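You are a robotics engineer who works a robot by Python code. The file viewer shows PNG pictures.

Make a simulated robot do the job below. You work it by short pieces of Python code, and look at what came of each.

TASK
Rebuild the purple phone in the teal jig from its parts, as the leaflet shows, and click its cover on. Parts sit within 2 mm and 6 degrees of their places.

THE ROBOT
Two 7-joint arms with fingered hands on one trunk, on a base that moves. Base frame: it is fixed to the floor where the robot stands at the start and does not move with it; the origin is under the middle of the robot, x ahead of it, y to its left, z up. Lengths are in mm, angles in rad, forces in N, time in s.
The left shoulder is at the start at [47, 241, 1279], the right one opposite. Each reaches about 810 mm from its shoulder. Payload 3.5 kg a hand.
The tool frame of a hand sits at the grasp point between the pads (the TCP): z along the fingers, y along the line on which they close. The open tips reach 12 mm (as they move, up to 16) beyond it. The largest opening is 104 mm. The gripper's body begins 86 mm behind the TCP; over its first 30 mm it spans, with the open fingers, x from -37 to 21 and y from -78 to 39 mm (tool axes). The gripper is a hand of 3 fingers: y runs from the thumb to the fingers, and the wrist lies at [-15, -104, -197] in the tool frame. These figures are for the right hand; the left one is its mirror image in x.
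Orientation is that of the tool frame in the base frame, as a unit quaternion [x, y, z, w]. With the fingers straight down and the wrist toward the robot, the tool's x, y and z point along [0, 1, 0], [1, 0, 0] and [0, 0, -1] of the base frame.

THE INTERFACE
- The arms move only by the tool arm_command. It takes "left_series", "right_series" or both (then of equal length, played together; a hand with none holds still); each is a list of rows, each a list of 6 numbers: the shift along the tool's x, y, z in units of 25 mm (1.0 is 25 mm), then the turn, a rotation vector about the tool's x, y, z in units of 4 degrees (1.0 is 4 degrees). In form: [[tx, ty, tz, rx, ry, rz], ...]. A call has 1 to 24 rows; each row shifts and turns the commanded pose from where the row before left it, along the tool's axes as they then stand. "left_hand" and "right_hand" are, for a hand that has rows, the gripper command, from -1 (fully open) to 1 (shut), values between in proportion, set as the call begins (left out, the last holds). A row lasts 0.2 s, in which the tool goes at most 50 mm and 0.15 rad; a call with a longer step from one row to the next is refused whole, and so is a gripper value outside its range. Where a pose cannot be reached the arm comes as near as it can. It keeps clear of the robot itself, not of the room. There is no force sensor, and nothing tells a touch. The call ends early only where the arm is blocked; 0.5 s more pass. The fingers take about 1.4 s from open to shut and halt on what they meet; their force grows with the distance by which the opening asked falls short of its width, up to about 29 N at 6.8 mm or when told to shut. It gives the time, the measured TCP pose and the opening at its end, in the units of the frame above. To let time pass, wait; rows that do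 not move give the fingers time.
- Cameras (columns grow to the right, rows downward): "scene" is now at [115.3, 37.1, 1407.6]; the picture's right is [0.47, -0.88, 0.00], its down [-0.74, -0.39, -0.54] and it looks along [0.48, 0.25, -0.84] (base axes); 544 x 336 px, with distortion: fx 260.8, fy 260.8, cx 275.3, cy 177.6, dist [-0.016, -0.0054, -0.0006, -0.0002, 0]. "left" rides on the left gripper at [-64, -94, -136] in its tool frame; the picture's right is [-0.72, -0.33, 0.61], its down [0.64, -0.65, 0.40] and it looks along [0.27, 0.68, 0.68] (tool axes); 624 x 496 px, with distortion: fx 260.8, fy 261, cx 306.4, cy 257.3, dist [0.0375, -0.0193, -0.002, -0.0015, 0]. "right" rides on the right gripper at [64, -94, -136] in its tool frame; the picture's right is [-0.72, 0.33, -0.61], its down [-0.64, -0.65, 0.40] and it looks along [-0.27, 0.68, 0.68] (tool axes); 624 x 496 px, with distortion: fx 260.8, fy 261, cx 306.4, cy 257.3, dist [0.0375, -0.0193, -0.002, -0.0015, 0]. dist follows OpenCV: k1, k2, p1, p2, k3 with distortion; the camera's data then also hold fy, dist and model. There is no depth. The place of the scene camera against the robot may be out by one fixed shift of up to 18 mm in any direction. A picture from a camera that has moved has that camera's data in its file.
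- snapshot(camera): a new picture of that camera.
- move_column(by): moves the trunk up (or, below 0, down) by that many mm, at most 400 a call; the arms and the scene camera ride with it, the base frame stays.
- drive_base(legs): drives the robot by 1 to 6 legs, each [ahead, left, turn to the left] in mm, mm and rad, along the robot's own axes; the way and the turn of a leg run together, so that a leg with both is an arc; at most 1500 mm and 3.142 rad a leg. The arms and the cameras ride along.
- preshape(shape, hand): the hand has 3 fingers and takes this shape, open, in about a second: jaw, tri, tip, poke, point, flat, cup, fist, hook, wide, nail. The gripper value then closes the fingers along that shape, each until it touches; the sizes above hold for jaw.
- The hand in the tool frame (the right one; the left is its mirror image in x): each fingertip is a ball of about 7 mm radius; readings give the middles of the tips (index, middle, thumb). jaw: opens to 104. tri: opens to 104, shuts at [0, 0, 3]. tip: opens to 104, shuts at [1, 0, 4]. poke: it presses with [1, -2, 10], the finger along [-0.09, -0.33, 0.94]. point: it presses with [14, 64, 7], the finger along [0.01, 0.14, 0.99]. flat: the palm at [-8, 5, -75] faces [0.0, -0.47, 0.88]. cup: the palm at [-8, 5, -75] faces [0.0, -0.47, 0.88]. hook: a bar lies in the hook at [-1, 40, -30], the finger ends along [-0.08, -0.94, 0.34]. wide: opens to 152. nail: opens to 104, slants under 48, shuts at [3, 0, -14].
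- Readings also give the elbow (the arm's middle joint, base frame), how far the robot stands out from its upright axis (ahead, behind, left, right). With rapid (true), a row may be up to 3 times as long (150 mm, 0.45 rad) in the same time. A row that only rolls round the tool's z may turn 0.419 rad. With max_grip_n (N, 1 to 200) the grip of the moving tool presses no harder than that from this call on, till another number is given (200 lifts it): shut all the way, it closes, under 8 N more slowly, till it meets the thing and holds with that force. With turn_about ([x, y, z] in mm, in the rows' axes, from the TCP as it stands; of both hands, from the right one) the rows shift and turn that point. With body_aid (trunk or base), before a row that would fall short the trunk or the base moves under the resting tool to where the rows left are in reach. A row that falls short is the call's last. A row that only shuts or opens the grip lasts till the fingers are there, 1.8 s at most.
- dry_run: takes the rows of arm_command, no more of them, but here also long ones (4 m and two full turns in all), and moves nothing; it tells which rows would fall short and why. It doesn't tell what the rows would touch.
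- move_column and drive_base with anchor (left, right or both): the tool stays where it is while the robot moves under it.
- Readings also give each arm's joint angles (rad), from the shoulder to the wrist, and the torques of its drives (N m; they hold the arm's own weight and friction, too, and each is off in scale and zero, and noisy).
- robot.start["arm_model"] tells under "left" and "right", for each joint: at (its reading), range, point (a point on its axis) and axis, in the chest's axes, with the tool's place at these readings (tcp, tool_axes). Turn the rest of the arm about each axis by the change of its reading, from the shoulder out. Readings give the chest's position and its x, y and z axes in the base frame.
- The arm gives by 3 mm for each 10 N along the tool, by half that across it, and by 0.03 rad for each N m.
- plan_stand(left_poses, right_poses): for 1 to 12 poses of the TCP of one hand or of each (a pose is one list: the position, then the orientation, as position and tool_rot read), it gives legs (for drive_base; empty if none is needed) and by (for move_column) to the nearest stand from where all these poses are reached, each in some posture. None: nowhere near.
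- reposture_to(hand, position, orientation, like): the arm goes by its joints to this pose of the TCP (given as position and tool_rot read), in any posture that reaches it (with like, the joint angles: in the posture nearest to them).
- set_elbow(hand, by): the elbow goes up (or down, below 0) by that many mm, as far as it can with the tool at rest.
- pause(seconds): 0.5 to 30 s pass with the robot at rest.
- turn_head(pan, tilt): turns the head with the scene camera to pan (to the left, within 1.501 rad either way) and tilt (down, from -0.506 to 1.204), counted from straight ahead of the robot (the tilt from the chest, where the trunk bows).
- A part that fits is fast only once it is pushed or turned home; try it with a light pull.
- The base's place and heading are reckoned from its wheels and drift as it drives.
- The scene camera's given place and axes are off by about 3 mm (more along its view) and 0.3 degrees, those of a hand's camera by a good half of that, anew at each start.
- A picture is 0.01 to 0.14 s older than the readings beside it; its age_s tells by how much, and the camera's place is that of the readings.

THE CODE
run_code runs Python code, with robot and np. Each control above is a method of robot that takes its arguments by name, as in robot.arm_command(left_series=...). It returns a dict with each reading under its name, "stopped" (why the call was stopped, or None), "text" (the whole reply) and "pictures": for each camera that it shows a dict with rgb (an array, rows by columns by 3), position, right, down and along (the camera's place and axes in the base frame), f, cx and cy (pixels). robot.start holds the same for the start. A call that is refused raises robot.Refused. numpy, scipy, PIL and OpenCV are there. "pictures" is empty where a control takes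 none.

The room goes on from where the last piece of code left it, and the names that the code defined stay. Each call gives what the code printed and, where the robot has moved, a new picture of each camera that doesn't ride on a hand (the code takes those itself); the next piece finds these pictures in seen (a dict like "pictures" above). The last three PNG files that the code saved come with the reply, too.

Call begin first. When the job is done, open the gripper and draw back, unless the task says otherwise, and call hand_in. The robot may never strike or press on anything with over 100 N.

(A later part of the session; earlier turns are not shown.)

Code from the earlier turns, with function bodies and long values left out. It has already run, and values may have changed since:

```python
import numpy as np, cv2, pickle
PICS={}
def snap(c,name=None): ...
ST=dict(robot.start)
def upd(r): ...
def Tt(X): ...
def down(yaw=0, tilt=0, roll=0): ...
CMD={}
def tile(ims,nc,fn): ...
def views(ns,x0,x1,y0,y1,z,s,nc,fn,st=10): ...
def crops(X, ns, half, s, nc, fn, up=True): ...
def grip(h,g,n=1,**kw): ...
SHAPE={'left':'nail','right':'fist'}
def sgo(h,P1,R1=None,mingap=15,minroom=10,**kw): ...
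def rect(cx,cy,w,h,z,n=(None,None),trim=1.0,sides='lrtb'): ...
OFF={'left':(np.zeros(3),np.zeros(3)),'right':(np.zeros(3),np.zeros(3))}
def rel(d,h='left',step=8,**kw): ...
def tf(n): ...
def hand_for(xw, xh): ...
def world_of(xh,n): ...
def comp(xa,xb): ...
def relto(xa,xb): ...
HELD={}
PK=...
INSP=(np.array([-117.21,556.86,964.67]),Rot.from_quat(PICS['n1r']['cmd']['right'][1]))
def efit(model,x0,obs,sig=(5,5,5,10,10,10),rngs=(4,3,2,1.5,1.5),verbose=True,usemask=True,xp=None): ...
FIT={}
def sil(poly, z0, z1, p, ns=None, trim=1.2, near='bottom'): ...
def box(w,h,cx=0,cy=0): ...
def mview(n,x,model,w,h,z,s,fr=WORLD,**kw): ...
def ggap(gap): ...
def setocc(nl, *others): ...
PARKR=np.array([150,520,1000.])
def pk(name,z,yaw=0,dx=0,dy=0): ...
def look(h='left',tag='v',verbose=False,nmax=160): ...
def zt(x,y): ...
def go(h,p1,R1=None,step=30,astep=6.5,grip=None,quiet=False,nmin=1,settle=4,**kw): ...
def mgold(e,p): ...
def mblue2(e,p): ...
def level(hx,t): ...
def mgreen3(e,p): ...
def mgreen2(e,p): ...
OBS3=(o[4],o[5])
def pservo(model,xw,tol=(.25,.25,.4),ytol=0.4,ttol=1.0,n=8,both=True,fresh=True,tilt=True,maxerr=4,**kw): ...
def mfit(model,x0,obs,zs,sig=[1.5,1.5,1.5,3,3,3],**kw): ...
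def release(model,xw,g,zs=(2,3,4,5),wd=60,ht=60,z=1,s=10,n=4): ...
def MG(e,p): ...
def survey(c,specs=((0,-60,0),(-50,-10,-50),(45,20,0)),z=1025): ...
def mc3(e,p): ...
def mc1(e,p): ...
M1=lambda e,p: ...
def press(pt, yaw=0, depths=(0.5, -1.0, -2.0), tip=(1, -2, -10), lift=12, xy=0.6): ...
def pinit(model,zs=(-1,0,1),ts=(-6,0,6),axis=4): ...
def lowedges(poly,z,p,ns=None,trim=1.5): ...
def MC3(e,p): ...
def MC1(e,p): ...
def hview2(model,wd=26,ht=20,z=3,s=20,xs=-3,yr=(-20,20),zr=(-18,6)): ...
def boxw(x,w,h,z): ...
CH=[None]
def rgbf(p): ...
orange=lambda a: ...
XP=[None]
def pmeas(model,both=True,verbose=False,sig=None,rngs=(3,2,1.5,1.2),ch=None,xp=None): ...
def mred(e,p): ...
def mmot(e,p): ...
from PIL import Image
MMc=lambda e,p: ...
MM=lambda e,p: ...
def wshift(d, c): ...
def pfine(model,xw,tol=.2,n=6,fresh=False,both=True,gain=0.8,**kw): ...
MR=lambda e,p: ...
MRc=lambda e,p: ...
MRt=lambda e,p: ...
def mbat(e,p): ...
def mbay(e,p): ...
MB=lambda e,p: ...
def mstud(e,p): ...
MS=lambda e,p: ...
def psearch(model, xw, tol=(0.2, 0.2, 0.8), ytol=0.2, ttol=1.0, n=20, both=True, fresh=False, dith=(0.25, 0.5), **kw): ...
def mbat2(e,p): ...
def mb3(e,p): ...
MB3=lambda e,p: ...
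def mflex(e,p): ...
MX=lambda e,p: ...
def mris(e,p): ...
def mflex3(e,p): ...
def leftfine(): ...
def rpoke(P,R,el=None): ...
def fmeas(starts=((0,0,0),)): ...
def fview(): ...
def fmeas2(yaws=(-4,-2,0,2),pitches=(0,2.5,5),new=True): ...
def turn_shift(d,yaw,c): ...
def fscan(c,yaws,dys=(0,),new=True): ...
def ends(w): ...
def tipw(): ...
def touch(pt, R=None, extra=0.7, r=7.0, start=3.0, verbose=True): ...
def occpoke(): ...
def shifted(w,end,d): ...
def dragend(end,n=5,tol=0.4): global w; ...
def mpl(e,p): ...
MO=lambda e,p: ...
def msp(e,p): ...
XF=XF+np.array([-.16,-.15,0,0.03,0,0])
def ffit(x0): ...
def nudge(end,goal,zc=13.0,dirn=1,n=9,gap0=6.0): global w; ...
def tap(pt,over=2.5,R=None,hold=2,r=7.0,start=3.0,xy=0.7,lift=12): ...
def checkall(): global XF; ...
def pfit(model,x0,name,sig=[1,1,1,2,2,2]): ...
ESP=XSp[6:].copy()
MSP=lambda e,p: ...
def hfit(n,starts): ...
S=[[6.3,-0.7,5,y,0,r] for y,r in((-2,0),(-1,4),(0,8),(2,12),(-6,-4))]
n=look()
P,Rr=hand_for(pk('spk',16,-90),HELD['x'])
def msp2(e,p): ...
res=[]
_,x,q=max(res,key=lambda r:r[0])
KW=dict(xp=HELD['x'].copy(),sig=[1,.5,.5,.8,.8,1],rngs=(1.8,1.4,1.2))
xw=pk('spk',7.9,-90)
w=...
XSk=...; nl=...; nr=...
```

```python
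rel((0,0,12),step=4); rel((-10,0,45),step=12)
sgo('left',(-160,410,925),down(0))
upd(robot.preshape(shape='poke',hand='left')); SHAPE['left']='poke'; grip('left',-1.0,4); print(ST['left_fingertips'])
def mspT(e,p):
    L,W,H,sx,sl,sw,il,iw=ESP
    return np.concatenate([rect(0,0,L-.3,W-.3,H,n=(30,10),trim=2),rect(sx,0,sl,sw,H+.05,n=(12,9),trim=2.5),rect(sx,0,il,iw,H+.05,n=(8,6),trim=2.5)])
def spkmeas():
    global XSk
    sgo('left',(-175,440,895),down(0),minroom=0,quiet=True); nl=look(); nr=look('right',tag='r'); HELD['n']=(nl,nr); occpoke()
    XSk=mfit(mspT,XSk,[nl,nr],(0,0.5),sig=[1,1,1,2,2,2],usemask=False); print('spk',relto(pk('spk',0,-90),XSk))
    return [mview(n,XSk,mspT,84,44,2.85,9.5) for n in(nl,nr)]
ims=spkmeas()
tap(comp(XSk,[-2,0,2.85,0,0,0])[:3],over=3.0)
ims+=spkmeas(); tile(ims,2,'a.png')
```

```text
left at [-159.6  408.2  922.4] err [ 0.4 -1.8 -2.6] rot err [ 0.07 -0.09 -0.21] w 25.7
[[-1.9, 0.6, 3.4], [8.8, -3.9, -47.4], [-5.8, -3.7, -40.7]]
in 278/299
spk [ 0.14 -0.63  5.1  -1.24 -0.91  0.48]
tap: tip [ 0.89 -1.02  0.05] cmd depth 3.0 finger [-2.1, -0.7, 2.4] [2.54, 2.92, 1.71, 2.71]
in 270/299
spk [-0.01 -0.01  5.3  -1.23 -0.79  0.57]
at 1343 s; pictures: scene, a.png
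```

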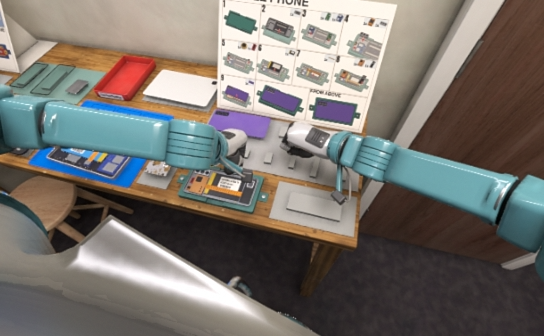

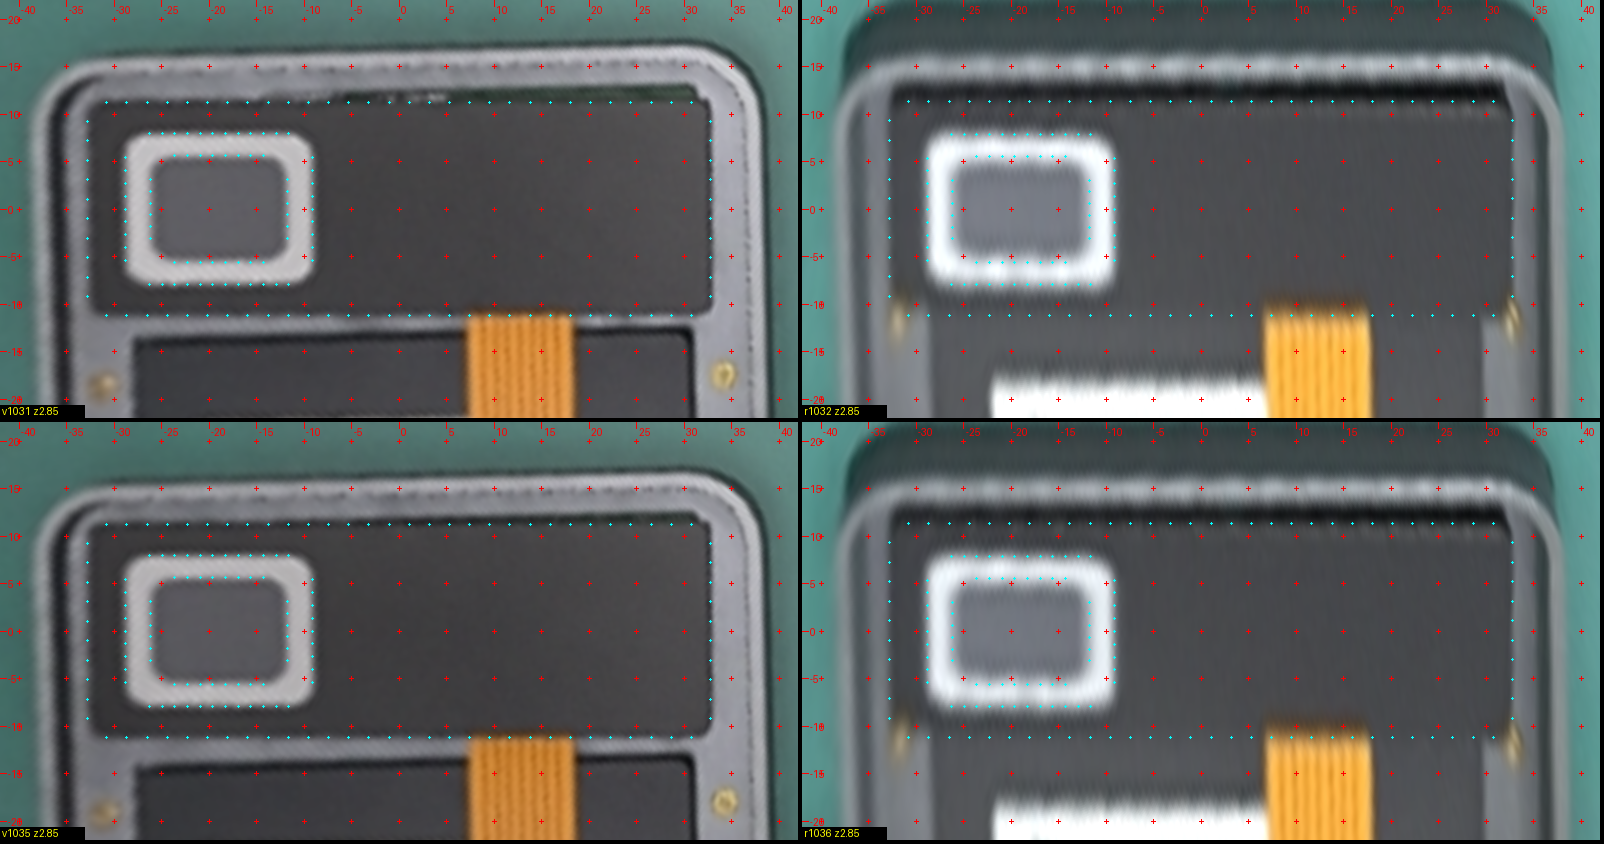

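```python
import time, inspect
g=globals()
names=[k for k,v in g.items() if callable(v) and getattr(v,'__module__',None) in (None,'__main__',g.get('__name__')) and hasattr(v,'__code__')]
import dis
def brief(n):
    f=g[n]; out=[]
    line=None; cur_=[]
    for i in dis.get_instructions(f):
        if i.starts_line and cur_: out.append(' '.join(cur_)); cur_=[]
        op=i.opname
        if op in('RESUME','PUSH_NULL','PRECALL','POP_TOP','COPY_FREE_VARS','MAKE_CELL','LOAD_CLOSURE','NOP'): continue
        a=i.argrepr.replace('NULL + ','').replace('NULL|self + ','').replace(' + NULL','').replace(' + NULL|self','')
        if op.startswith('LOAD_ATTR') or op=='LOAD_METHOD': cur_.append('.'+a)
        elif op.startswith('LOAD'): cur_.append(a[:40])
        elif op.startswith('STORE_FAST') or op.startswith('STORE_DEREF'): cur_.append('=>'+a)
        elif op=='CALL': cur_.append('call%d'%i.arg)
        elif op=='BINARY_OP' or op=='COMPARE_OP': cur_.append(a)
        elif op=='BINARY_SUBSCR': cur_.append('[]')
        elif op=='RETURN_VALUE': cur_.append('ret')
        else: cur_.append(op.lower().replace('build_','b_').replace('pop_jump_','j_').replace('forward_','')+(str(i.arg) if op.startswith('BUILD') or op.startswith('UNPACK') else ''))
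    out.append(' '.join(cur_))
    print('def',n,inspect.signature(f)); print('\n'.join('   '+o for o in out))
for n in ['efit','edges','seg','rect','sil','box','mpl','MO','mspT','pfit','survey']: brief(n)
```

```text
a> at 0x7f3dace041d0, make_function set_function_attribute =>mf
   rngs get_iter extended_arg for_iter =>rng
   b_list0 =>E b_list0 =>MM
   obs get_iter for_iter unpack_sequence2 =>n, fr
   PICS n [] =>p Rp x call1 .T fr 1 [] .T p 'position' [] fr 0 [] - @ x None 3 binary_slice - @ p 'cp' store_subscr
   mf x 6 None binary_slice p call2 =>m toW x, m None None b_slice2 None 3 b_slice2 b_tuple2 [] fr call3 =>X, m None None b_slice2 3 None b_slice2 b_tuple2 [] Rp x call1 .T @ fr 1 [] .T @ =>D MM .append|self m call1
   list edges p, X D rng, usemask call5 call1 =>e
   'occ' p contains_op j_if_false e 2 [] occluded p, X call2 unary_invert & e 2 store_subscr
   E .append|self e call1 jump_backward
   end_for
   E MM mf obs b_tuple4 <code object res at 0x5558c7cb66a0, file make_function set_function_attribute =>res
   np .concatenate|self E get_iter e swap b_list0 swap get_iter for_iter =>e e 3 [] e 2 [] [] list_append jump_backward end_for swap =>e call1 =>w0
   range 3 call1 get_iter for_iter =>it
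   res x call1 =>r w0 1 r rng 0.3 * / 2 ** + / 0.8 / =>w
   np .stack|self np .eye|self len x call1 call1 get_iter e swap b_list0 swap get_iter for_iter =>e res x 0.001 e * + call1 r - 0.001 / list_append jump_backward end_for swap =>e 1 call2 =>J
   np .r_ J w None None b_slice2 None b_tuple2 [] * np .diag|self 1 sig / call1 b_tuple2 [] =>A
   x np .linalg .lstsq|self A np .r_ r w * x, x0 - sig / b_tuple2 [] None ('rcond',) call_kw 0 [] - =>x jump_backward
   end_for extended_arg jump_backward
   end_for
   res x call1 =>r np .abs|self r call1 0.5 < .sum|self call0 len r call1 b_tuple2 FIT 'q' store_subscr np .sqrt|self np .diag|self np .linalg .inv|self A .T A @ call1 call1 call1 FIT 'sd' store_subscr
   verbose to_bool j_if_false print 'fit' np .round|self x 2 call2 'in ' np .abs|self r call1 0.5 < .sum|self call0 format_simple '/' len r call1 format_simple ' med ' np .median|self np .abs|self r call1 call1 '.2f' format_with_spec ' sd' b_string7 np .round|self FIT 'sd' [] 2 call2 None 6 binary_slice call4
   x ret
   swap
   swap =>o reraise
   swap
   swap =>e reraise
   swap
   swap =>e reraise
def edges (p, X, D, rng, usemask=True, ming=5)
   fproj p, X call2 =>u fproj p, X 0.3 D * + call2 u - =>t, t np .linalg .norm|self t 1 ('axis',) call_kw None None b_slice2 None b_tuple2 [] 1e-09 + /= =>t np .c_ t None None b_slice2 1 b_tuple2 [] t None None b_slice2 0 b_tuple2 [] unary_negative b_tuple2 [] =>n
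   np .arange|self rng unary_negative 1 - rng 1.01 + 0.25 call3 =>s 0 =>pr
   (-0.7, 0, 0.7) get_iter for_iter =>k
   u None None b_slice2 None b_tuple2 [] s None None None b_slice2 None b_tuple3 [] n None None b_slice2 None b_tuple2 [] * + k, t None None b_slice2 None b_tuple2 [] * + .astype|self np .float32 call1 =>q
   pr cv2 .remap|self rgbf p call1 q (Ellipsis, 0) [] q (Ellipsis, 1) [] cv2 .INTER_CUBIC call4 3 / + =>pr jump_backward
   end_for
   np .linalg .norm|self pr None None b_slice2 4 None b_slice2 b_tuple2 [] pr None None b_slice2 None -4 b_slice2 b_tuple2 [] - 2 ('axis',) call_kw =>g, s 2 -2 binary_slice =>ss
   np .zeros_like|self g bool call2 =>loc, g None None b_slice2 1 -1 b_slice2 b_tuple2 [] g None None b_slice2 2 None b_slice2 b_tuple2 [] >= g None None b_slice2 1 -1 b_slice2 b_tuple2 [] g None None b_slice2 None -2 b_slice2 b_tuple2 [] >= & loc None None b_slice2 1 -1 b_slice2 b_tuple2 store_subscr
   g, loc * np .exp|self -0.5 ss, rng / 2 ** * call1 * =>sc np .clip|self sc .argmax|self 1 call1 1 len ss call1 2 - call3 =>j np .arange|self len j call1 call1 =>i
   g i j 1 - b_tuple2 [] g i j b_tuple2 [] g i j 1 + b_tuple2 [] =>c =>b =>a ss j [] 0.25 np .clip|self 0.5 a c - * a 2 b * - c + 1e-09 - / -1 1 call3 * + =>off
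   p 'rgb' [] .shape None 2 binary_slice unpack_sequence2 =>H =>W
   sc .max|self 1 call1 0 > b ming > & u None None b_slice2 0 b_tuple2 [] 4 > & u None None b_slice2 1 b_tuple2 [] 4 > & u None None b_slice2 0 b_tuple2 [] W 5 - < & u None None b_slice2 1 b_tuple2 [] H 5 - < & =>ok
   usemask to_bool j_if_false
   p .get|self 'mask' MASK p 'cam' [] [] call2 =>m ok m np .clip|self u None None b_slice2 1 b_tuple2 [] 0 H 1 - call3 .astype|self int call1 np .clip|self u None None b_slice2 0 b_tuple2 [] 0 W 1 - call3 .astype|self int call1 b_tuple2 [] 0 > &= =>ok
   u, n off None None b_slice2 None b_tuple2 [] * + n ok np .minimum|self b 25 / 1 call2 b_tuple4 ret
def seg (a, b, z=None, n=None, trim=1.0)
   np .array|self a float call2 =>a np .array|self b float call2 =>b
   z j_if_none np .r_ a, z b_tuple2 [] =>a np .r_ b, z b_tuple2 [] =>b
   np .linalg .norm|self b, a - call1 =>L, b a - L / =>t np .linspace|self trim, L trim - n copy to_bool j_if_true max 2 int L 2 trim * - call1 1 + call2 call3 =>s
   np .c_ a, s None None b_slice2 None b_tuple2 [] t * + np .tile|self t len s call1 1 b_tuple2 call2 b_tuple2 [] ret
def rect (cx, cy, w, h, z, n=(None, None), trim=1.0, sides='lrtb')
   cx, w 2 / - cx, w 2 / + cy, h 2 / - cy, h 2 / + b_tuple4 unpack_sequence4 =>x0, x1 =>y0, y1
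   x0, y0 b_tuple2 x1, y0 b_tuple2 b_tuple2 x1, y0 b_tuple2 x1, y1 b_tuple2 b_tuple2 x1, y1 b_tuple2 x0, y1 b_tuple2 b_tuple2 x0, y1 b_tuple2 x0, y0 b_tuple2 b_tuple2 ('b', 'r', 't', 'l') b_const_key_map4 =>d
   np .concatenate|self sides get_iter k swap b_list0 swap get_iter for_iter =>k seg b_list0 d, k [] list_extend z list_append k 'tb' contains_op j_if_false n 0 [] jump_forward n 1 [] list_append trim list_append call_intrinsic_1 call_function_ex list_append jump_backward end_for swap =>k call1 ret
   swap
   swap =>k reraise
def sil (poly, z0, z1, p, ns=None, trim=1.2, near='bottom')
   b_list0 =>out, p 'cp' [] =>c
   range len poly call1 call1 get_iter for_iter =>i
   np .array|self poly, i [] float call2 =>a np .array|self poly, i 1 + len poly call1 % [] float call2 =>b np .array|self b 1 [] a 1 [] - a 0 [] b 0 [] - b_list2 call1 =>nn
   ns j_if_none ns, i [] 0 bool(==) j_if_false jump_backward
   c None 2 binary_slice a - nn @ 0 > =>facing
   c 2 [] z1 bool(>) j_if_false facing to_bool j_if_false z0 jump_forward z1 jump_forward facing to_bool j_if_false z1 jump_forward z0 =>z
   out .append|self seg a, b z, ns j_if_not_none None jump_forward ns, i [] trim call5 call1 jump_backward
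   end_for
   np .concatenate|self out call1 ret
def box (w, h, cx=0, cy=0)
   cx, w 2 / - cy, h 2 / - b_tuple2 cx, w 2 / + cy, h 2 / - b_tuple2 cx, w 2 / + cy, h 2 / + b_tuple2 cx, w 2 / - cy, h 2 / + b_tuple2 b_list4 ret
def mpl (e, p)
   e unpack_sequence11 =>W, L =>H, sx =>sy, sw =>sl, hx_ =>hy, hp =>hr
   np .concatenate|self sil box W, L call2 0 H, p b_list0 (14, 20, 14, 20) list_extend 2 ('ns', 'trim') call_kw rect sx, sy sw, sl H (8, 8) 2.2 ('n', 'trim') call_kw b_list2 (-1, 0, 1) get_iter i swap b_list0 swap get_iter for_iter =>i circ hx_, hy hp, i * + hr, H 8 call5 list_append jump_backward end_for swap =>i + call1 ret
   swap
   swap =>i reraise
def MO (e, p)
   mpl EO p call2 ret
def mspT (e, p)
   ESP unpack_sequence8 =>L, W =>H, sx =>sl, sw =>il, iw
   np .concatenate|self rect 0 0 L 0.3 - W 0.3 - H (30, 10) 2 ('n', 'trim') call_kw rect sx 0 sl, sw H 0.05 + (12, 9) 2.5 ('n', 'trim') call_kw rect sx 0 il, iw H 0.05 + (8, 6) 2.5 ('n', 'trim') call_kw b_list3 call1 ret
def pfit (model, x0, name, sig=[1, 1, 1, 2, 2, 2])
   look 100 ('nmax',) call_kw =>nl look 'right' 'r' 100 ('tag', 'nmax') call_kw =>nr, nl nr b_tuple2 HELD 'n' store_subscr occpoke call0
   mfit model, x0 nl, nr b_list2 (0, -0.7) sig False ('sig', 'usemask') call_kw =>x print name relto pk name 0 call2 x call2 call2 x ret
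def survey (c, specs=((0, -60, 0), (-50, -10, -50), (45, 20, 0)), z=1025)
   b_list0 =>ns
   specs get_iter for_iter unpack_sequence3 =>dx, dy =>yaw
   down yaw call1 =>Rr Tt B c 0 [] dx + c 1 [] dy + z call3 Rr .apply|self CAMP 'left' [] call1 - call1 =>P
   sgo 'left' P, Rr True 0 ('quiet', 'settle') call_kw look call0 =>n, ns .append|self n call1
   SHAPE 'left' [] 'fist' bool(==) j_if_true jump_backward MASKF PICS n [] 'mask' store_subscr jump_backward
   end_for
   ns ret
at 1343 s; pictures: none, as the robot has not moved
```

```python
for n in ['pick','pmeas','pservo','psearch','pmove','release','tap','hand_for','held_of','world_of','look','setocc','mfit','g_of','pk','drop']: brief(n)
```

```text
e call1 =>c TRUE 'left' [] 0 [] =>Pt c B d call1 + dR .apply|self Pt c - call1 + =>Pn
   go 'left' Tt CMD 'left' [] 0 [] Pn + Pt - call1 dR CMD 'left' [] 1 [] * True 5 2 ('quiet', 'step', 'settle') call_kw extended_arg jump_backward
   end_for
   HELD 'w' [] ret
def psearch (model, xw, tol=(0.2, 0.2, 0.8), ytol=0.2, ttol=1.0, n=20, both=True, fresh=False, dith=(0.25, 0.5), **kw)
   False HELD 'ok' store_subscr b_list0 =>OP b_list0 =>OR b_list0 =>oz
   range n 1 + call1 get_iter extended_arg for_iter =>i
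   fresh to_bool j_if_true i to_bool j_if_false pmeas model, both b_tuple2 b_map0 kw dict_merge call_function_ex
   HELD 'w' [] =>w, w None 3 binary_slice xw None 3 binary_slice - =>e np .degrees|self rv Rp w call1 Rp xw call1 .T @ call1 call1 =>v
   print HELD 'n' [] 0 [] 'err' e 'rot' v 'q %d/%d' FIT 'q' [] % 'offz %.1f' OFF 'left' [] 0 [] 2 [] % call7
   FIT 'q' [] 0 [] 0.55 FIT 'q' [] 1 [] * bool(<) j_if_false print 'poor fit' call1
   HELD 'w' [] ret
   np .abs|self e call1 tol < .all|self call0 to_bool j_if_false abs v 2 [] call1 ytol bool(<) j_if_false np .abs|self v None 2 binary_slice call1 .max|self call0 ttol bool(<) j_if_false True HELD 'ok' store_subscr
   HELD 'w' [] ret
   oz .append|self OFF 'left' [] 0 [] 2 [] call1
   oz -1 [] min oz call1 2.2 + bool(>) j_if_false print 'contact, stop' call1
   HELD 'w' [] ret
   i, n bool(==) j_if_true np .abs|self e call1 .max|self call0 4 bool(>) j_if_false
   HELD 'w' [] ret
   CMD 'left' [] unpack_sequence2 =>Pc =>Rc Rc .as_matrix|self call0 =>Mc
   OP .append|self Mc .T B w None 3 binary_slice call1 Pc - @ call1 OR .append|self Rot .from_matrix|self Mc .T TM @ Rp w call1 @ call1 call1
   np .mean|self OP -6 None binary_slice 0 call2 =>op Rot .concatenate|self OR -3 None binary_slice call1 .mean|self call0 =>orr
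   np .r_ RNG .uniform|self -1 1 2 call3 dith 0 [] * RNG .uniform|self -1 1 call2 max 0 ytol 0.3 - call2 * 0.5 * b_tuple2 [] =>dn
   Rot .from_rotvec|self B np .radians|self dn call1 call1 call1 Rot .from_matrix|self TM Rp xw call1 @ call1 * orr .inv|self call0 * =>Rn
   B xw None 3 binary_slice np .r_ RNG .uniform|self -0.1 0.1 2 call3 RNG .uniform|self -1 1 call2 dith 1 [] * 0.6 * b_tuple2 [] + call1 Rn .apply|self op call1 - =>Pn
   go 'left' Tt Pn call1 Rn True 5 2 ('quiet', 'step', 'settle') call_kw extended_arg jump_backward
   end_for
   HELD 'w' [] ret
def pmove (xw, rot=(1, 1, 1), gain=1.0, step=6)
   HELD 'w' [] =>w np .array|self xw None 3 binary_slice call1 w None 3 binary_slice - gain * =>d
   rv Rp xw call1 Rp w call1 .T @ call1 np .array|self rot call1 * gain * =>v Rot .from_rotvec|self B v call1 call1 =>dR
   B w None 3 binary_slice call1 =>c TRUE 'left' [] 0 [] =>Pt, c B d call1 + dR .apply|self Pt, c - call1 + =>Pn
   go 'left' Tt CMD 'left' [] 0 [] Pn + Pt - call1 dR CMD 'left' [] 1 [] * True step ('quiet', 'step') call_kw return_const
def release (model, xw, g, zs=(2, 3, 4, 5), wd=60, ht=60, z=1, s=10, n=4)
   grip 'left' g, n call3 print 'w' ST 'left_grip_width' [] call2
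   look call0 =>nl look 'right' 'r' ('tag',) call_kw =>nr setocc nl, nr call2 nl, nr b_tuple2 HELD 'n' store_subscr
   mfit model, xw nl, nr b_list2 zs False ('usemask',) call_kw =>x print 'rel' relto xw, x call2 call2
   tile nl, nr b_tuple2 get_iter n swap b_list0 swap get_iter for_iter =>n mview n, x model, wd ht, z s call7 list_append jump_backward end_for swap =>n 2 'a.png' call3 x ret
   swap
   swap =>n reraise
def tap (pt, over=2.5, R=None, hold=2, r=7.0, start=3.0, xy=0.7, lift=12)
   R copy to_bool j_if_true RK =>R Tt R .apply|self np .array|self ST 'left_fingertips' [] 0 [] call1 call1 call1 =>off np .array|self pt float call2 0 0 r b_list3 + off - =>P
   go 'left' P 0 0 start 10 + b_list3 + OFF 'left' [] 0 [] - R True 15 1 ('quiet', 'step', 'settle') call_kw
   servo P 0 0 start b_list3 + R, xy xy 0.6 b_tuple3 4 False 4 ('tol', 'n', 'verbose', 'step') call_kw
   tipw call0 2 [] pt 2 [] - r - =>h Tt CMD 'left' [] 0 [] call1 =>C CMD 'left' [] 1 [] =>Rc
   path 'left' C 0 0 h, over + b_list3 - Rc 4 b_tuple3 C 0 0 h, over + b_list3 - Rc, hold b_tuple3 b_list2 3 ('step',) call_kw
   look 80 ('nmax',) call_kw =>n tipw call0 pt - =>t ST 'left_joint torques' [] None 4 binary_slice =>tq
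   path 'left' C 0 0 lift, start - b_list3 + Rc 3 b_tuple3 b_list1 6 ('step',) call_kw
   print 'tap: tip' t 0 0 r b_list3 - 'cmd depth %.1f' over % 'finger' PICS n [] 'st' [] 'left_fingertips' [] 0 [] tq call6 n ret
def hand_for (xw, xh)
   Rp xw call1 =>Mw, Mw Rp xh call1 .T @ =>Mh np .array|self xw None 3 binary_slice call1 Mh np .array|self xh None 3 binary_slice call1 @ - =>P
   P Rot .from_matrix|self TM Mh @ FLIP @ call1 b_tuple2 ret
def held_of (xw, n)
   tf n call1 unpack_sequence2 =>P, M xof M .T TM @ Rp xw call1 @ M .T B xw None 3 binary_slice call1 P - @ call2 ret
def world_of (xh, n)
   tf n call1 unpack_sequence2 =>P, M xof TM .T M @ Rp xh call1 @ Tt P, M np .array|self xh None 3 binary_slice call1 @ + call1 call2 ret
def look (h='left', tag='v', verbose=False, nmax=160)
   CNT 0 copy copy [] 1 += swap swap store_subscr tag format_simple CNT 0 [] format_simple b_string2 =>n rs h, n verbose, nmax ('verbose', 'nmax') call_kw =>p truetool p call1 TRUE h store_subscr
   p 'nreg' [] 6 bool(<) j_if_false print 'weak registration' n, p 'nreg' [] call3
   n ret
def setocc (nl, *others)
   PICS nl [] =>p truetool p call1 unpack_sequence2 =>P, M np .array|self p 'st' [] 'left_fingertips' [] float call2 =>ft b_list0 =>c b_list0 =>r
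   p 'st' [] 'left_shape' [] 'nail' bool(==) j_if_false p 'st' [] 'left_grip_width' [] 50 bool(<) j_if_false
   ft unpack_sequence3 =>i, m =>t
   np .linspace|self 0 1 5 call3 get_iter for_iter =>k
   c, i k np .array|self b_list0 (0, 19, -3.5) list_extend call1 * + t, k np .array|self b_list0 (1, -23, -7) list_extend call1 * + b_list2 += =>c, r 8 k + 8 2 k * + b_list2 += =>r jump_backward
   end_for
   np .linspace|self 0 1 6 call3 1 None binary_slice get_iter for_iter =>k
   c, i b_list0 (0, 19, -3.5) list_extend + k np .array|self b_list0 (0, 18, -22) list_extend call1 * + t b_list0 (1, -23, -7) list_extend + k np .array|self b_list0 (0, -10, -45) list_extend call1 * + b_list2 += =>c, r 9.5 11 5 k * + b_list2 += =>r jump_backward
   end_for jump_forward
   enumerate ft call1 get_iter for_iter unpack_sequence2 =>j, f
   np .linspace|self 0 1 9 call3 get_iter for_iter =>k, c .append|self f, k np .array|self 0 np .sign|self f 1 [] call1 4 * -55 b_list3 call1 * + call1 r .append|self 8 k, j 2 bool(==) j_if_false 8 jump_forward 2 * + call1 jump_backward end_for jump_backward
   end_for
   P np .array|self c call1 M .T @ + np .array|self r call1 b_tuple2 =>occ
   nl b_tuple1 others + get_iter for_iter =>n
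   n to_bool j_if_true jump_backward occ PICS n [] 'occ' store_subscr jump_backward
   end_for return_const
def mfit (model, x0, obs, zs, sig=[1.5, 1.5, 1.5, 3, 3, 3], **kw)
   None =>b
   zs get_iter for_iter =>z
   x0 .copy|self call0 =>x, x 2 copy copy [] z += swap swap store_subscr
   efit model, x obs b_tuple3 sig (2.5, 2, 1.5, 1.2) False ('sig', 'rngs', 'verbose') b_const_key_map3 kw dict_merge call_function_ex =>x FIT 'q' [] =>q
   b j_if_none q 0 [] b 0 [] 0 [] bool(>) j_if_true jump_backward q, x FIT 'sd' [] b_tuple3 =>b jump_backward
   end_for
   print 'in %d/%d' b 0 [] % call1 b 0 [] FIT 'q' store_subscr b 2 [] FIT 'sd' store_subscr b 1 [] ret
def g_of (w)
   1 2 w * 104.0 / - ret
def pk (name, z, yaw=0, dx=0, dy=0)
   comp XF PK name [] 0 [] dx + PK name [] 1 [] dy + z, yaw 0 0 b_list6 call2 ret
def drop (x0, x1, y0, y1)
   len GS call1 =>n GS get_iter f swap b_list0 swap get_iter for_iter =>f, f 'k' [] 0 bool(==) j_if_false f 'X' [] 2 [] 853.3 bool(>) j_if_false x0 Tt f 'X' [] call1 0 [] swap copy bool(<) j_if_false x1 bool(<) j_if_false jump_forward jump_forward y0 Tt f 'X' [] call1 1 [] swap copy bool(<) j_if_false y1 bool(<) j_if_false jump_backward jump_forward f list_append jump_backward end_for swap =>f store_global n len GS call1 - ret
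   swap
   swap =>f reraise
at 1343 s; pictures: none, as the robot has not moved
```

```python
for n in ['servo','go','sgo','grip','rel','pview','mview','hview','views','top','crops','obs_cands','occluded']: brief(n)
print(HELD, XF, CH, XP, KW, OFF, SHAPE)
print([k for k in PICS if k.startswith('lf')])
```

```text
'short' r 'text' [] contains_op j_if_true r .get|self 'stopped' call1 to_bool j_if_false print '!!' r 'text' [] None 400 binary_slice call2
   quiet to_bool j_if_true print h 'at' T p call1 'err' T p, p1 - call1 'rot err' np .round|self np .degrees|self R, R1 .inv|self call0 * .as_rotvec|self call0 call1 TM @ 2 call2 'w' ST h '_grip_width' + [] call9
   r ret
def sgo (h, P1, R1=None, mingap=15, minroom=10, **kw)
   R1 j_if_not_none CMD h [] 1 [] =>R1
   pathgap h, P1 R1 call3 =>g
   g 0 [] mingap bool(<) j_if_true g 1 [] minroom bool(<) j_if_false RuntimeError 'path too close ' g format_simple b_string2 call1 raise_varargs
   CMD h [] unpack_sequence2 =>p0, R0
   robot .dry_run () b_map0 h '_series' + rows_to p0, R0 B P1 call1 R1 60 12 ('step', 'astep') call_kw b_map1 dict_merge call_function_ex 'text' [] =>t
   'every row' t contains_op j_if_false RuntimeError t call1 raise_varargs
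   go h, P1 R1 b_tuple3 b_map0 kw dict_merge call_function_ex ret
def grip (h, g, n=1, **kw)
   cmd h 0.0 b_list1 6 * b_list1 n * g b_tuple3 b_map0 kw dict_merge call_function_ex =>r, r ret
def rel (d, h='left', step=8, **kw)
   go h Tt CMD h [] 0 [] call1 np .array|self d float call2 + CMD h [] 1 [] b_tuple3 True step ('quiet', 'step') b_const_key_map2 kw dict_merge call_function_ex ret
def pview (n, x, w, h, z, s, fr=(array([0., 0., 0.]), array([[ 0.24,  0.97,  0.  ],
       [-0.97,  0.24,  0.  ],
       [ 0.  ,  0.  ,  1.  ]])), model=None, st=5, c=(0, 0), label='', more=())
   PICS n [] =>p, fr 1 [] Rp x call1 @ =>M toW x np .array|self c 0 [] w 2 / - c 1 [] h 2 / + z b_list3 b_list1 call1 fr call3 0 [] =>O
   grid warp p, O M None None b_slice2 0 b_tuple2 [] M None None b_slice2 1 b_tuple2 [] unary_negative w, h s call7 c 0 [] w 2 / - c 0 [] w 2 / + c 1 [] h 2 / - c 1 [] h 2 / + s, st n format_simple ' z' z format_simple ' ' label format_simple b_string5 call8 =>im
   ImageDraw .Draw|self im call1 =>d
   model j_if_none toW x, model None None b_slice2 None 3 b_slice2 b_tuple2 [] fr call3 (0, 255, 255) b_tuple2 b_list1 jump_forward b_list0 list more call1 + =>L
   L get_iter for_iter unpack_sequence2 =>X =>col
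   p 'position' [] =>C X C - =>v O C - M None None b_slice2 2 b_tuple2 [] @ v M None None b_slice2 2 b_tuple2 [] @ / =>t C v t None None b_slice2 None b_tuple2 [] * + O - M @ =>Q
   Q get_iter for_iter unpack_sequence3 =>a =>b =>_ d .ellipse|self a s * 1 - b unary_negative s * 1 - a s * 1 + b unary_negative s * 1 + b_list4 col ('fill',) call_kw jump_backward end_for jump_backward
   end_for
   im ret
def mview (n, x, model, w, h, z, s, fr=(array([0., 0., 0.]), array([[ 0.24,  0.97,  0.  ],
       [-0.97,  0.24,  0.  ],
       [ 0.  ,  0.  ,  1.  ]])), **kw)
   PICS n [] =>p Rp x call1 .T fr 1 [] .T p 'position' [] fr 0 [] - @ x None 3 binary_slice - @ p 'cp' store_subscr
   callable model call1 to_bool j_if_false model x 6 None binary_slice p call2 jump_forward model =>m
   'occ' p contains_op j_if_false m occluded p toW x, m None None b_slice2 None 3 b_slice2 b_tuple2 [] fr call3 call2 unary_invert [] =>m
   pview n, x w, h z, s fr, m b_tuple8 b_map0 kw dict_merge call_function_ex ret
def hview (model, wd=60, ht=60, z=1, s=10, fn='a.png')
   HELD 'n' [] unpack_sequence2 =>nl, nr tile nl, nr b_tuple2 get_iter n swap b_list0 swap get_iter for_iter =>n, n to_bool j_if_true jump_backward mview n HELD 'x' [] model, wd ht, z s tf nl call1 call8 list_append jump_backward end_for swap =>n 2 fn call3 return_const
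   swap
   swap =>n reraise
def views (ns, x0, x1, y0, y1, z, s, nc, fn, st=10)
   tile ns get_iter n swap b_list0 swap get_iter for_iter =>n grid top PICS n [] x0, x1 y0, y1 z, s call7 x0, x1 y0, y1 s, st n format_simple ' z' z format_simple ' cam ' T PICS n [] 'position' [] call1 format_simple b_string5 call8 list_append jump_backward end_for swap =>n nc, fn call3 return_const
   swap
   swap =>n reraise
def top (p, x0, x1, y0, y1, z, s, fn=None)
   warp p B x0, y1 z call3 er ef unary_negative x1, x0 - y1, y0 - s call7 =>im
   fn to_bool j_if_false Image .fromarray|self im call1 .save|self fn call1
   im ret
def crops (X, ns, half, s, nc, fn, up=True)
   b_list0 =>ims
   ns get_iter extended_arg for_iter =>n
   PICS n [] =>p B X call1 p 'position' [] - =>v np .linalg .norm|self v call1 =>d, v d /= =>v
   np .cross|self v ez call2 =>r, r np .linalg .norm|self r call1 /= =>r np .cross|self v, r call2 =>dn
   Image .fromarray|self warp p B X call1 r, half 0 [] * - dn, half 1 [] * - r, dn 2 half 0 [] * 2 half 1 [] * s call7 call1 =>im ImageDraw .Draw|self im call1 =>dr
   Tt v call1 =>t dr .text|self (2, 2) n format_simple ' az ' np .degrees|self np .arctan2|self t 1 [] t 0 [] call2 call1 '.0f' format_with_spec ' el ' np .degrees|self np .arcsin|self t 2 [] unary_negative call1 call1 '.0f' format_with_spec ' d ' d '.0f' format_with_spec b_string7 (255, 0, 0) ('fill',) call_kw ims .append|self im call1 extended_arg jump_backward
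   end_for
   tile ims, nc fn call3 return_const
def obs_cands (tgt, az, el, dist, lefts, mingap=25, pix=None, h='right')
   B np .cos|self np .radians|self el call1 call1 np .cos|self np .radians|self az call1 call1 * np .cos|self np .radians|self el call1 call1 np .sin|self np .radians|self az call1 call1 * np .sin|self np .radians|self el call1 call1 call3 =>d
   B tgt call1 dist, d * + =>C b_list0 =>out
   pix copy to_bool j_if_true b_list0 ((110, 110), (100, 250), (200, 110), (12 list_extend get_iter extended_arg for_iter unpack_sequence2 =>u, v
   np .array|self u 306 - 261 / v 257 - 261 / 1 b_list3 call1 =>n
   h 'left' bool(==) j_if_false n 0 copy copy [] -1 *= swap swap store_subscr
   HE h [] 1 [] n np .linalg .norm|self n call1 / @ =>n
   Rot .align_vectors|self d unary_negative b_list1 n b_list1 call2 0 [] =>Ra
   range 0 360 15 call3 get_iter extended_arg for_iter =>roll
   Rot .from_rotvec|self d np .radians|self roll call1 * call1 Ra * =>R C R .apply|self HE h [] 0 [] call1 - =>P
   spheres h P R call3 =>s
   roomgap s call1 15 bool(<) j_if_true min lefts get_iter l swap b_list0 swap get_iter for_iter =>l gap s l call2 list_append jump_backward end_for swap =>l 999 b_list1 + call1 mingap bool(<) j_if_false jump_backward
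   CMD h [] 1 [] .inv|self call0 R * .magnitude|self call0 =>ang
   ang 2.2 bool(>) j_if_false jump_backward
   ikpath h P R call3 =>r
   r j_if_not_none jump_backward
   spheres h P R r 1 [] ('elbow',) call_kw =>s min lefts get_iter l swap b_list0 swap get_iter for_iter =>l gap s l call2 list_append jump_backward end_for swap =>l 999 b_list1 + call1 =>g
   g mingap bool(<) j_if_true roomgap s call1 15 bool(<) j_if_false extended_arg jump_backward
   out .append|self round np .degrees|self ang call1 call1 round g call1 round roomgap s call1 call1 u, v b_tuple2 Tt P call1 R r 0 [] b_tuple7 call1 extended_arg jump_backward
   end_for extended_arg jump_backward
   end_for
   out .sort|self <code object <lambda> at 0x7f3dacfa4e30, make_function ('key',) call_kw out ret
   swap
   swap =>l reraise
   swap
   swap =>l reraise
def occluded (p, X)
   p 'occ' [] unpack_sequence2 =>c, r p 'position' [] =>C, X C - =>d np .linalg .norm|self d 1 ('axis',) call_kw =>L, d L None None b_slice2 None b_tuple2 [] / =>d
   np .clip|self d, c C - .T @ 0 L None None b_slice2 None b_tuple2 [] 0.5 - call3 =>t, C t (Ellipsis, None) [] d None None b_slice2 None b_tuple2 [] * + c None [] - =>q
   np .linalg .norm|self q 2 ('axis',) call_kw r None [] < .any|self 1 call1 ret
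{'x': array([ 6.39, -0.12,  3.94,  1.45,  1.1 ,  8.04]), 'n': ('v1035', 'r1036'), 'w': array([-142.19,  398.49,  866.42,  -89.78,    1.08,   -0.21]), 'ok': True} [-208.17  398.73  857.92    0.05    0.      0.  ] [None] [None] {'xp': array([ 6.43, -0.35,  3.8 ,  1.1 ,  0.5 ,  8.3 ]), 'sig': [1, 0.5, 0.5, 0.8, 0.8, 1], 'rngs': (1.8, 1.4, 1.2)} {'left': (array([ 0.19, -1.18, -1.84]), array([ 0.  ,  0.01, -0.  ])), 'right': (array([-0.98,  1.81, -0.37]), array([-0.01, -0.  , -0.01]))} {'left': 'poke', 'right': 'fist'}
['lf4', 'lf8', 'lf7', 'lf3', 'lf2', 'lf6', 'lf5']
at 1343 s; pictures: none, as the robot has not moved
```

```python
for n in ['pick','pmeas','pservo','servo']: brief(n)
import os
print([f for f in os.listdir('.') if f.endswith('png')][:80])
```

```text
def pick (model, x0, hx, g_open, force=4, tol=(0.5, 0.5, 0.25), z=1, wd=60, ht=60, s=10, pre=10, close=True)
   hand_for x0, hx call2 unpack_sequence2 =>P, Rr
   pre to_bool j_if_false servo P 0 0 pre b_list3 + Rr (0.8, 0.8, 0.9) 3 g_open ('tol', 'n', 'grip') call_kw =>nm
   servo P, Rr tol 4 8 ('tol', 'step', 'n') call_kw =>nm
   setocc nm call1 efit model, x0 nm b_list1 False b_list0 (2, 2, 0.01, 3, 0.01, 0.01) list_extend (2.5, 2, 1.5, 1.2) ('usemask', 'sig', 'rngs') call_kw =>x
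   held_of x, nm call2 HELD 'x' store_subscr nm None b_tuple2 HELD 'n' store_subscr print 'before closing' HELD 'x' [] ST 'left_grip_width' [] ST 'left_fingertips' [] call4
   mview nm, x model, wd ht, z s call7 =>im0
   close to_bool j_if_true tile im0 b_list1 1 'a.png' call3 return_const
   grip 'left' 1.0 1 force ('max_grip_n',) call_kw grip 'left' None 3 call3 print ST 'left_grip_width' [] ST 'left_fingertips' [] call2
   pmeas model False True b_list0 (2, 2, 0.3, 5, 1, 1) list_extend ('both', 'verbose', 'sig') call_kw =>w print w call1
   tile im0 mview HELD 'n' [] 0 [] HELD 'x' [] model, wd ht, z s tf HELD 'n' [] 0 [] call1 call8 b_list2 2 'a.png' call3 return_const
def pmeas (model, both=True, verbose=False, sig=None, rngs=(3, 2, 1.5, 1.2), ch=None, xp=None)
   look 100 ('nmax',) call_kw =>nl, nl tf nl call1 b_tuple2 b_list1 =>obs None =>nr
   both to_bool j_if_false look 'right' 'r' 100 ('tag', 'nmax') call_kw =>nr, obs .append|self nr tf nl call1 b_tuple2 call1
   setocc nl, nr call2 ch CH 0 store_subscr
   efit model HELD 'x' [] obs False rngs, verbose sig copy to_bool j_if_true both to_bool j_if_false b_list0 (2, 2, 2, 5, 5, 5) list_extend jump_forward b_list0 (2, 2, 0.01, 5, 0.01, 0.01) list_extend xp ('usemask', 'rngs', 'verbose', 'sig', 'x call_kw HELD 'x' store_subscr
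   None CH 0 store_subscr
   nl, nr b_tuple2 HELD 'n' store_subscr world_of HELD 'x' [] nl call2 HELD 'w' store_subscr
   Tt TRUE 'left' [] 0 [] CMD 'left' [] 0 [] - call1 rv TRUE 'left' [] 1 [] CMD 'left' [] 1 [] .as_matrix|self call0 .T @ call1 b_tuple2 OFF 'left' store_subscr
   HELD 'w' [] ret
   push_exc_info
   None CH 0 store_subscr reraise
   copy pop_except reraise
def pservo (model, xw, tol=(0.25, 0.25, 0.4), ytol=0.4, ttol=1.0, n=8, both=True, fresh=True, tilt=True, maxerr=4, **kw)
   np .zeros|self 3 call1 =>dprev False HELD 'ok' store_subscr b_list0 =>oz
   range n 1 + call1 get_iter extended_arg for_iter =>i
   fresh to_bool j_if_true i to_bool j_if_false pmeas model, both b_tuple2 b_map0 kw dict_merge call_function_ex
   HELD 'w' [] =>w, w None 3 binary_slice xw None 3 binary_slice - =>e np .degrees|self rv Rp w call1 Rp xw call1 .T @ call1 call1 =>v
   print HELD 'n' [] 0 [] 'err' e 'rot' v 'held' HELD 'x' [] 'q %d/%d' FIT 'q' [] % 'offz %.1f' OFF 'left' [] 0 [] 2 [] % call9
   tilt copy to_bool j_if_false np .abs|self v None 2 binary_slice call1 .max|self call0 ttol > =>bt
   FIT 'q' [] 0 [] 0.55 FIT 'q' [] 1 [] * bool(<) j_if_false print 'poor fit' call1
   HELD 'w' [] ret
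   np .abs|self e call1 tol < .all|self call0 to_bool j_if_false abs v 2 [] call1 ytol bool(<) j_if_false bt to_bool j_if_true True HELD 'ok' store_subscr
   HELD 'w' [] ret
   oz .append|self OFF 'left' [] 0 [] 2 [] call1
   oz -1 [] min oz call1 2.0 + bool(>) j_if_false print 'contact, stop' call1
   HELD 'w' [] ret
   i, n bool(==) j_if_false
   HELD 'w' [] ret
   i to_bool j_if_false np .abs|self e call1 .max|self call0 maxerr bool(>) j_if_false print 'large error' call1
   HELD 'w' [] ret
   e unary_negative np .where|self np .abs|self e call1 1.2 > 0.9 0.55 call3 * =>d
   v unary_negative np .array|self 0.85 bt * 0.85 bt * 0.7 abs v 2 [] call1 ytol 0.6 * > * b_list3 call1 * =>r
   np .abs|self e call1 .max|self call0 1.2 bool(<) j_if_false
   np .r_ RNG .uniform|self -0.25 0.25 2 call3 0 b_tuple2 [] =>dn r dn + dprev - =>r dn =>dprev
   Rot .from_rotvec|self B np .radians|self r call1 call1 call1 =>dR B w None 3 binary_slice call1 =>c TRUE 'left' [] 0 [] =>Pt c B d call1 + dR .apply|self Pt c - call1 + =>Pn
   go 'left' Tt CMD 'left' [] 0 [] Pn + Pt - call1 dR CMD 'left' [] 1 [] * True 5 2 ('quiet', 'step', 'settle') call_kw extended_arg jump_backward
   end_for
   HELD 'w' [] ret
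def servo (P, R, h='left', tol=(0.3, 0.3, 0.3), atol=0.4, n=10, first=True, step=8, verbose=True, **kw)
   np .array|self P float call2 =>P b_list0 =>offs
   first to_bool j_if_false go h, P OFF h [] 0 [] - Rot .from_rotvec|self OFF h [] 1 [] unary_negative call1 R * b_tuple3 True step ('quiet', 'step') b_const_key_map2 kw dict_merge call_function_ex
   range n 1 + call1 get_iter extended_arg for_iter =>i
   look h 100 ('nmax',) call_kw =>nm TRUE h [] unpack_sequence2 =>Pt, Mt Tt Pt call1 P - =>e rv Mt, R .as_matrix|self call0 .T @ call1 =>er_
   Tt Pt CMD h [] 0 [] - call1 rv Mt CMD h [] 1 [] .as_matrix|self call0 .T @ call1 b_tuple2 OFF h store_subscr
   np .abs|self e call1 tol < .all|self call0 copy to_bool j_if_false np .degrees|self np .abs|self er_ call1 .max|self call0 call1 atol < =>ok
   verbose 1 bool(>) j_if_true verbose to_bool j_if_false ok to_bool j_if_true i, n bool(==) j_if_false print nm 'it' i 'err' e np .degrees|self Tt er_ call1 call1 'n' PICS nm [] 'nreg' [] call8
   ok to_bool j_if_true i, n bool(==) j_if_false
   nm ret
   np .abs|self e call1 .max|self call0 5 bool(>) j_if_false print 'large error, stop' e call2
   nm ret
   np .degrees|self np .abs|self er_ call1 .max|self call0 call1 atol bool(>=) j_if_false 0.7 er_ * jump_forward 0 er_ * =>rr
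   np .where|self np .abs|self e call1 1.2 > 0.85 0.6 call3 =>gn
   go h Tt CMD h [] 0 [] call1 gn e * - Rot .from_rotvec|self rr unary_negative call1 CMD h [] 1 [] * True step ('quiet', 'step') call_kw extended_arg jump_backward
   end_for
   nm ret
['leaf2.png', 'leaf7.png', 'topL.png', 'leaf.png', 'a.png', 'leafL.png', 'c.png', 'scene.png', 'topR.png', 'leaf6.png', 'leaf9.png', 'leaf3.png', 'topS.png', 'leaf8.png', 'left.png', 'leaf5.png', 'b.png', 'right.png']
at 1343 s; pictures: none, as the robot has not moved
```

View leaf.png

```text
The path leaf.png is not an absolute path, it should start with `/`. Maybe you meant /leaf.png?
```

```python
import os
print(os.getcwd())
p=snap('scene')
Image.fromarray(p['rgb']).resize((1088,672),Image.BICUBIC).save('a.png')
for f in ['leaf9.png','leafL.png']:
    im=Image.open(f); print(f,im.size)
Image.open('leaf9.png').save('b.png'); Image.open('leafL.png').save('c.png')
```

```text
/workdir/runs/start0
leaf9.png (1100, 950)
leafL.png (1100, 825)
at 1343 s; pictures: a.png, b.png, c.png
```

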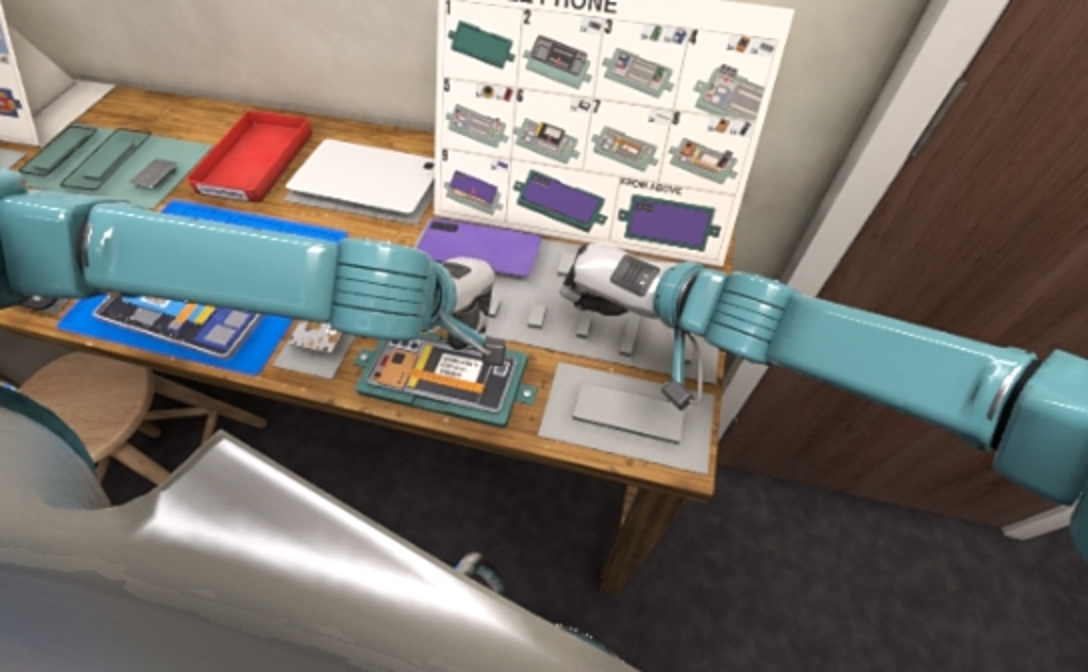

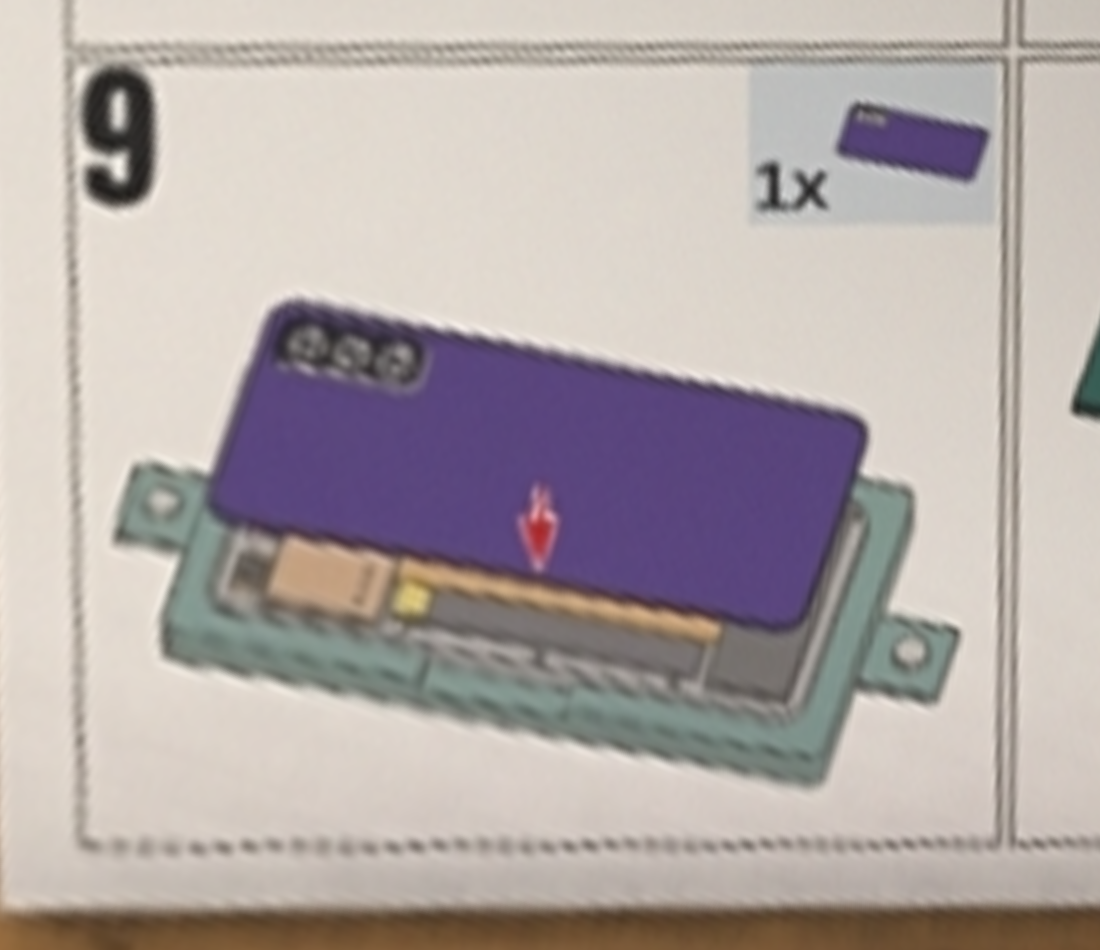

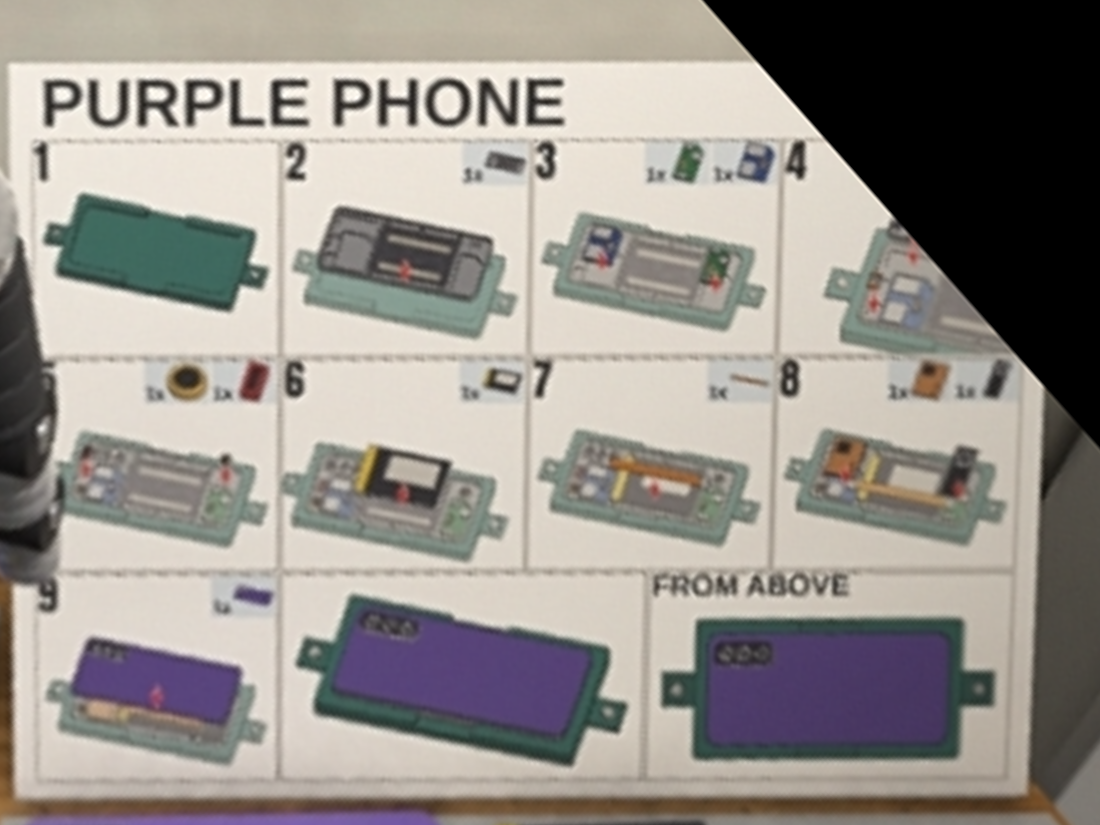

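```python
print(Tt(CMD['left'][0]), Tt(CMD['right'][0]), ST['left_shape'])
sgo('left',(-175,440,935),down(0),quiet=True)
sgo('right',(20,520,970),OBS3[1],quiet=True); sgo('right',PARKR+[50,0,0],INSP[1],quiet=True)
upd(robot.preshape(shape='fist',hand='left')); SHAPE['left']='fist'
ns=survey((-208,399),((0,-60,0),(-50,-10,-50),(45,20,0)),z=1025)
print(ns)
views(ns,-300,-116,350,448,866,5.5,1,'a.png')
```

```text
[-175.  440.  895.] [-70.04 522.49 908.57] poke
['v1037', 'v1038', 'v1039']
at 1356 s; pictures: scene, a.png
```

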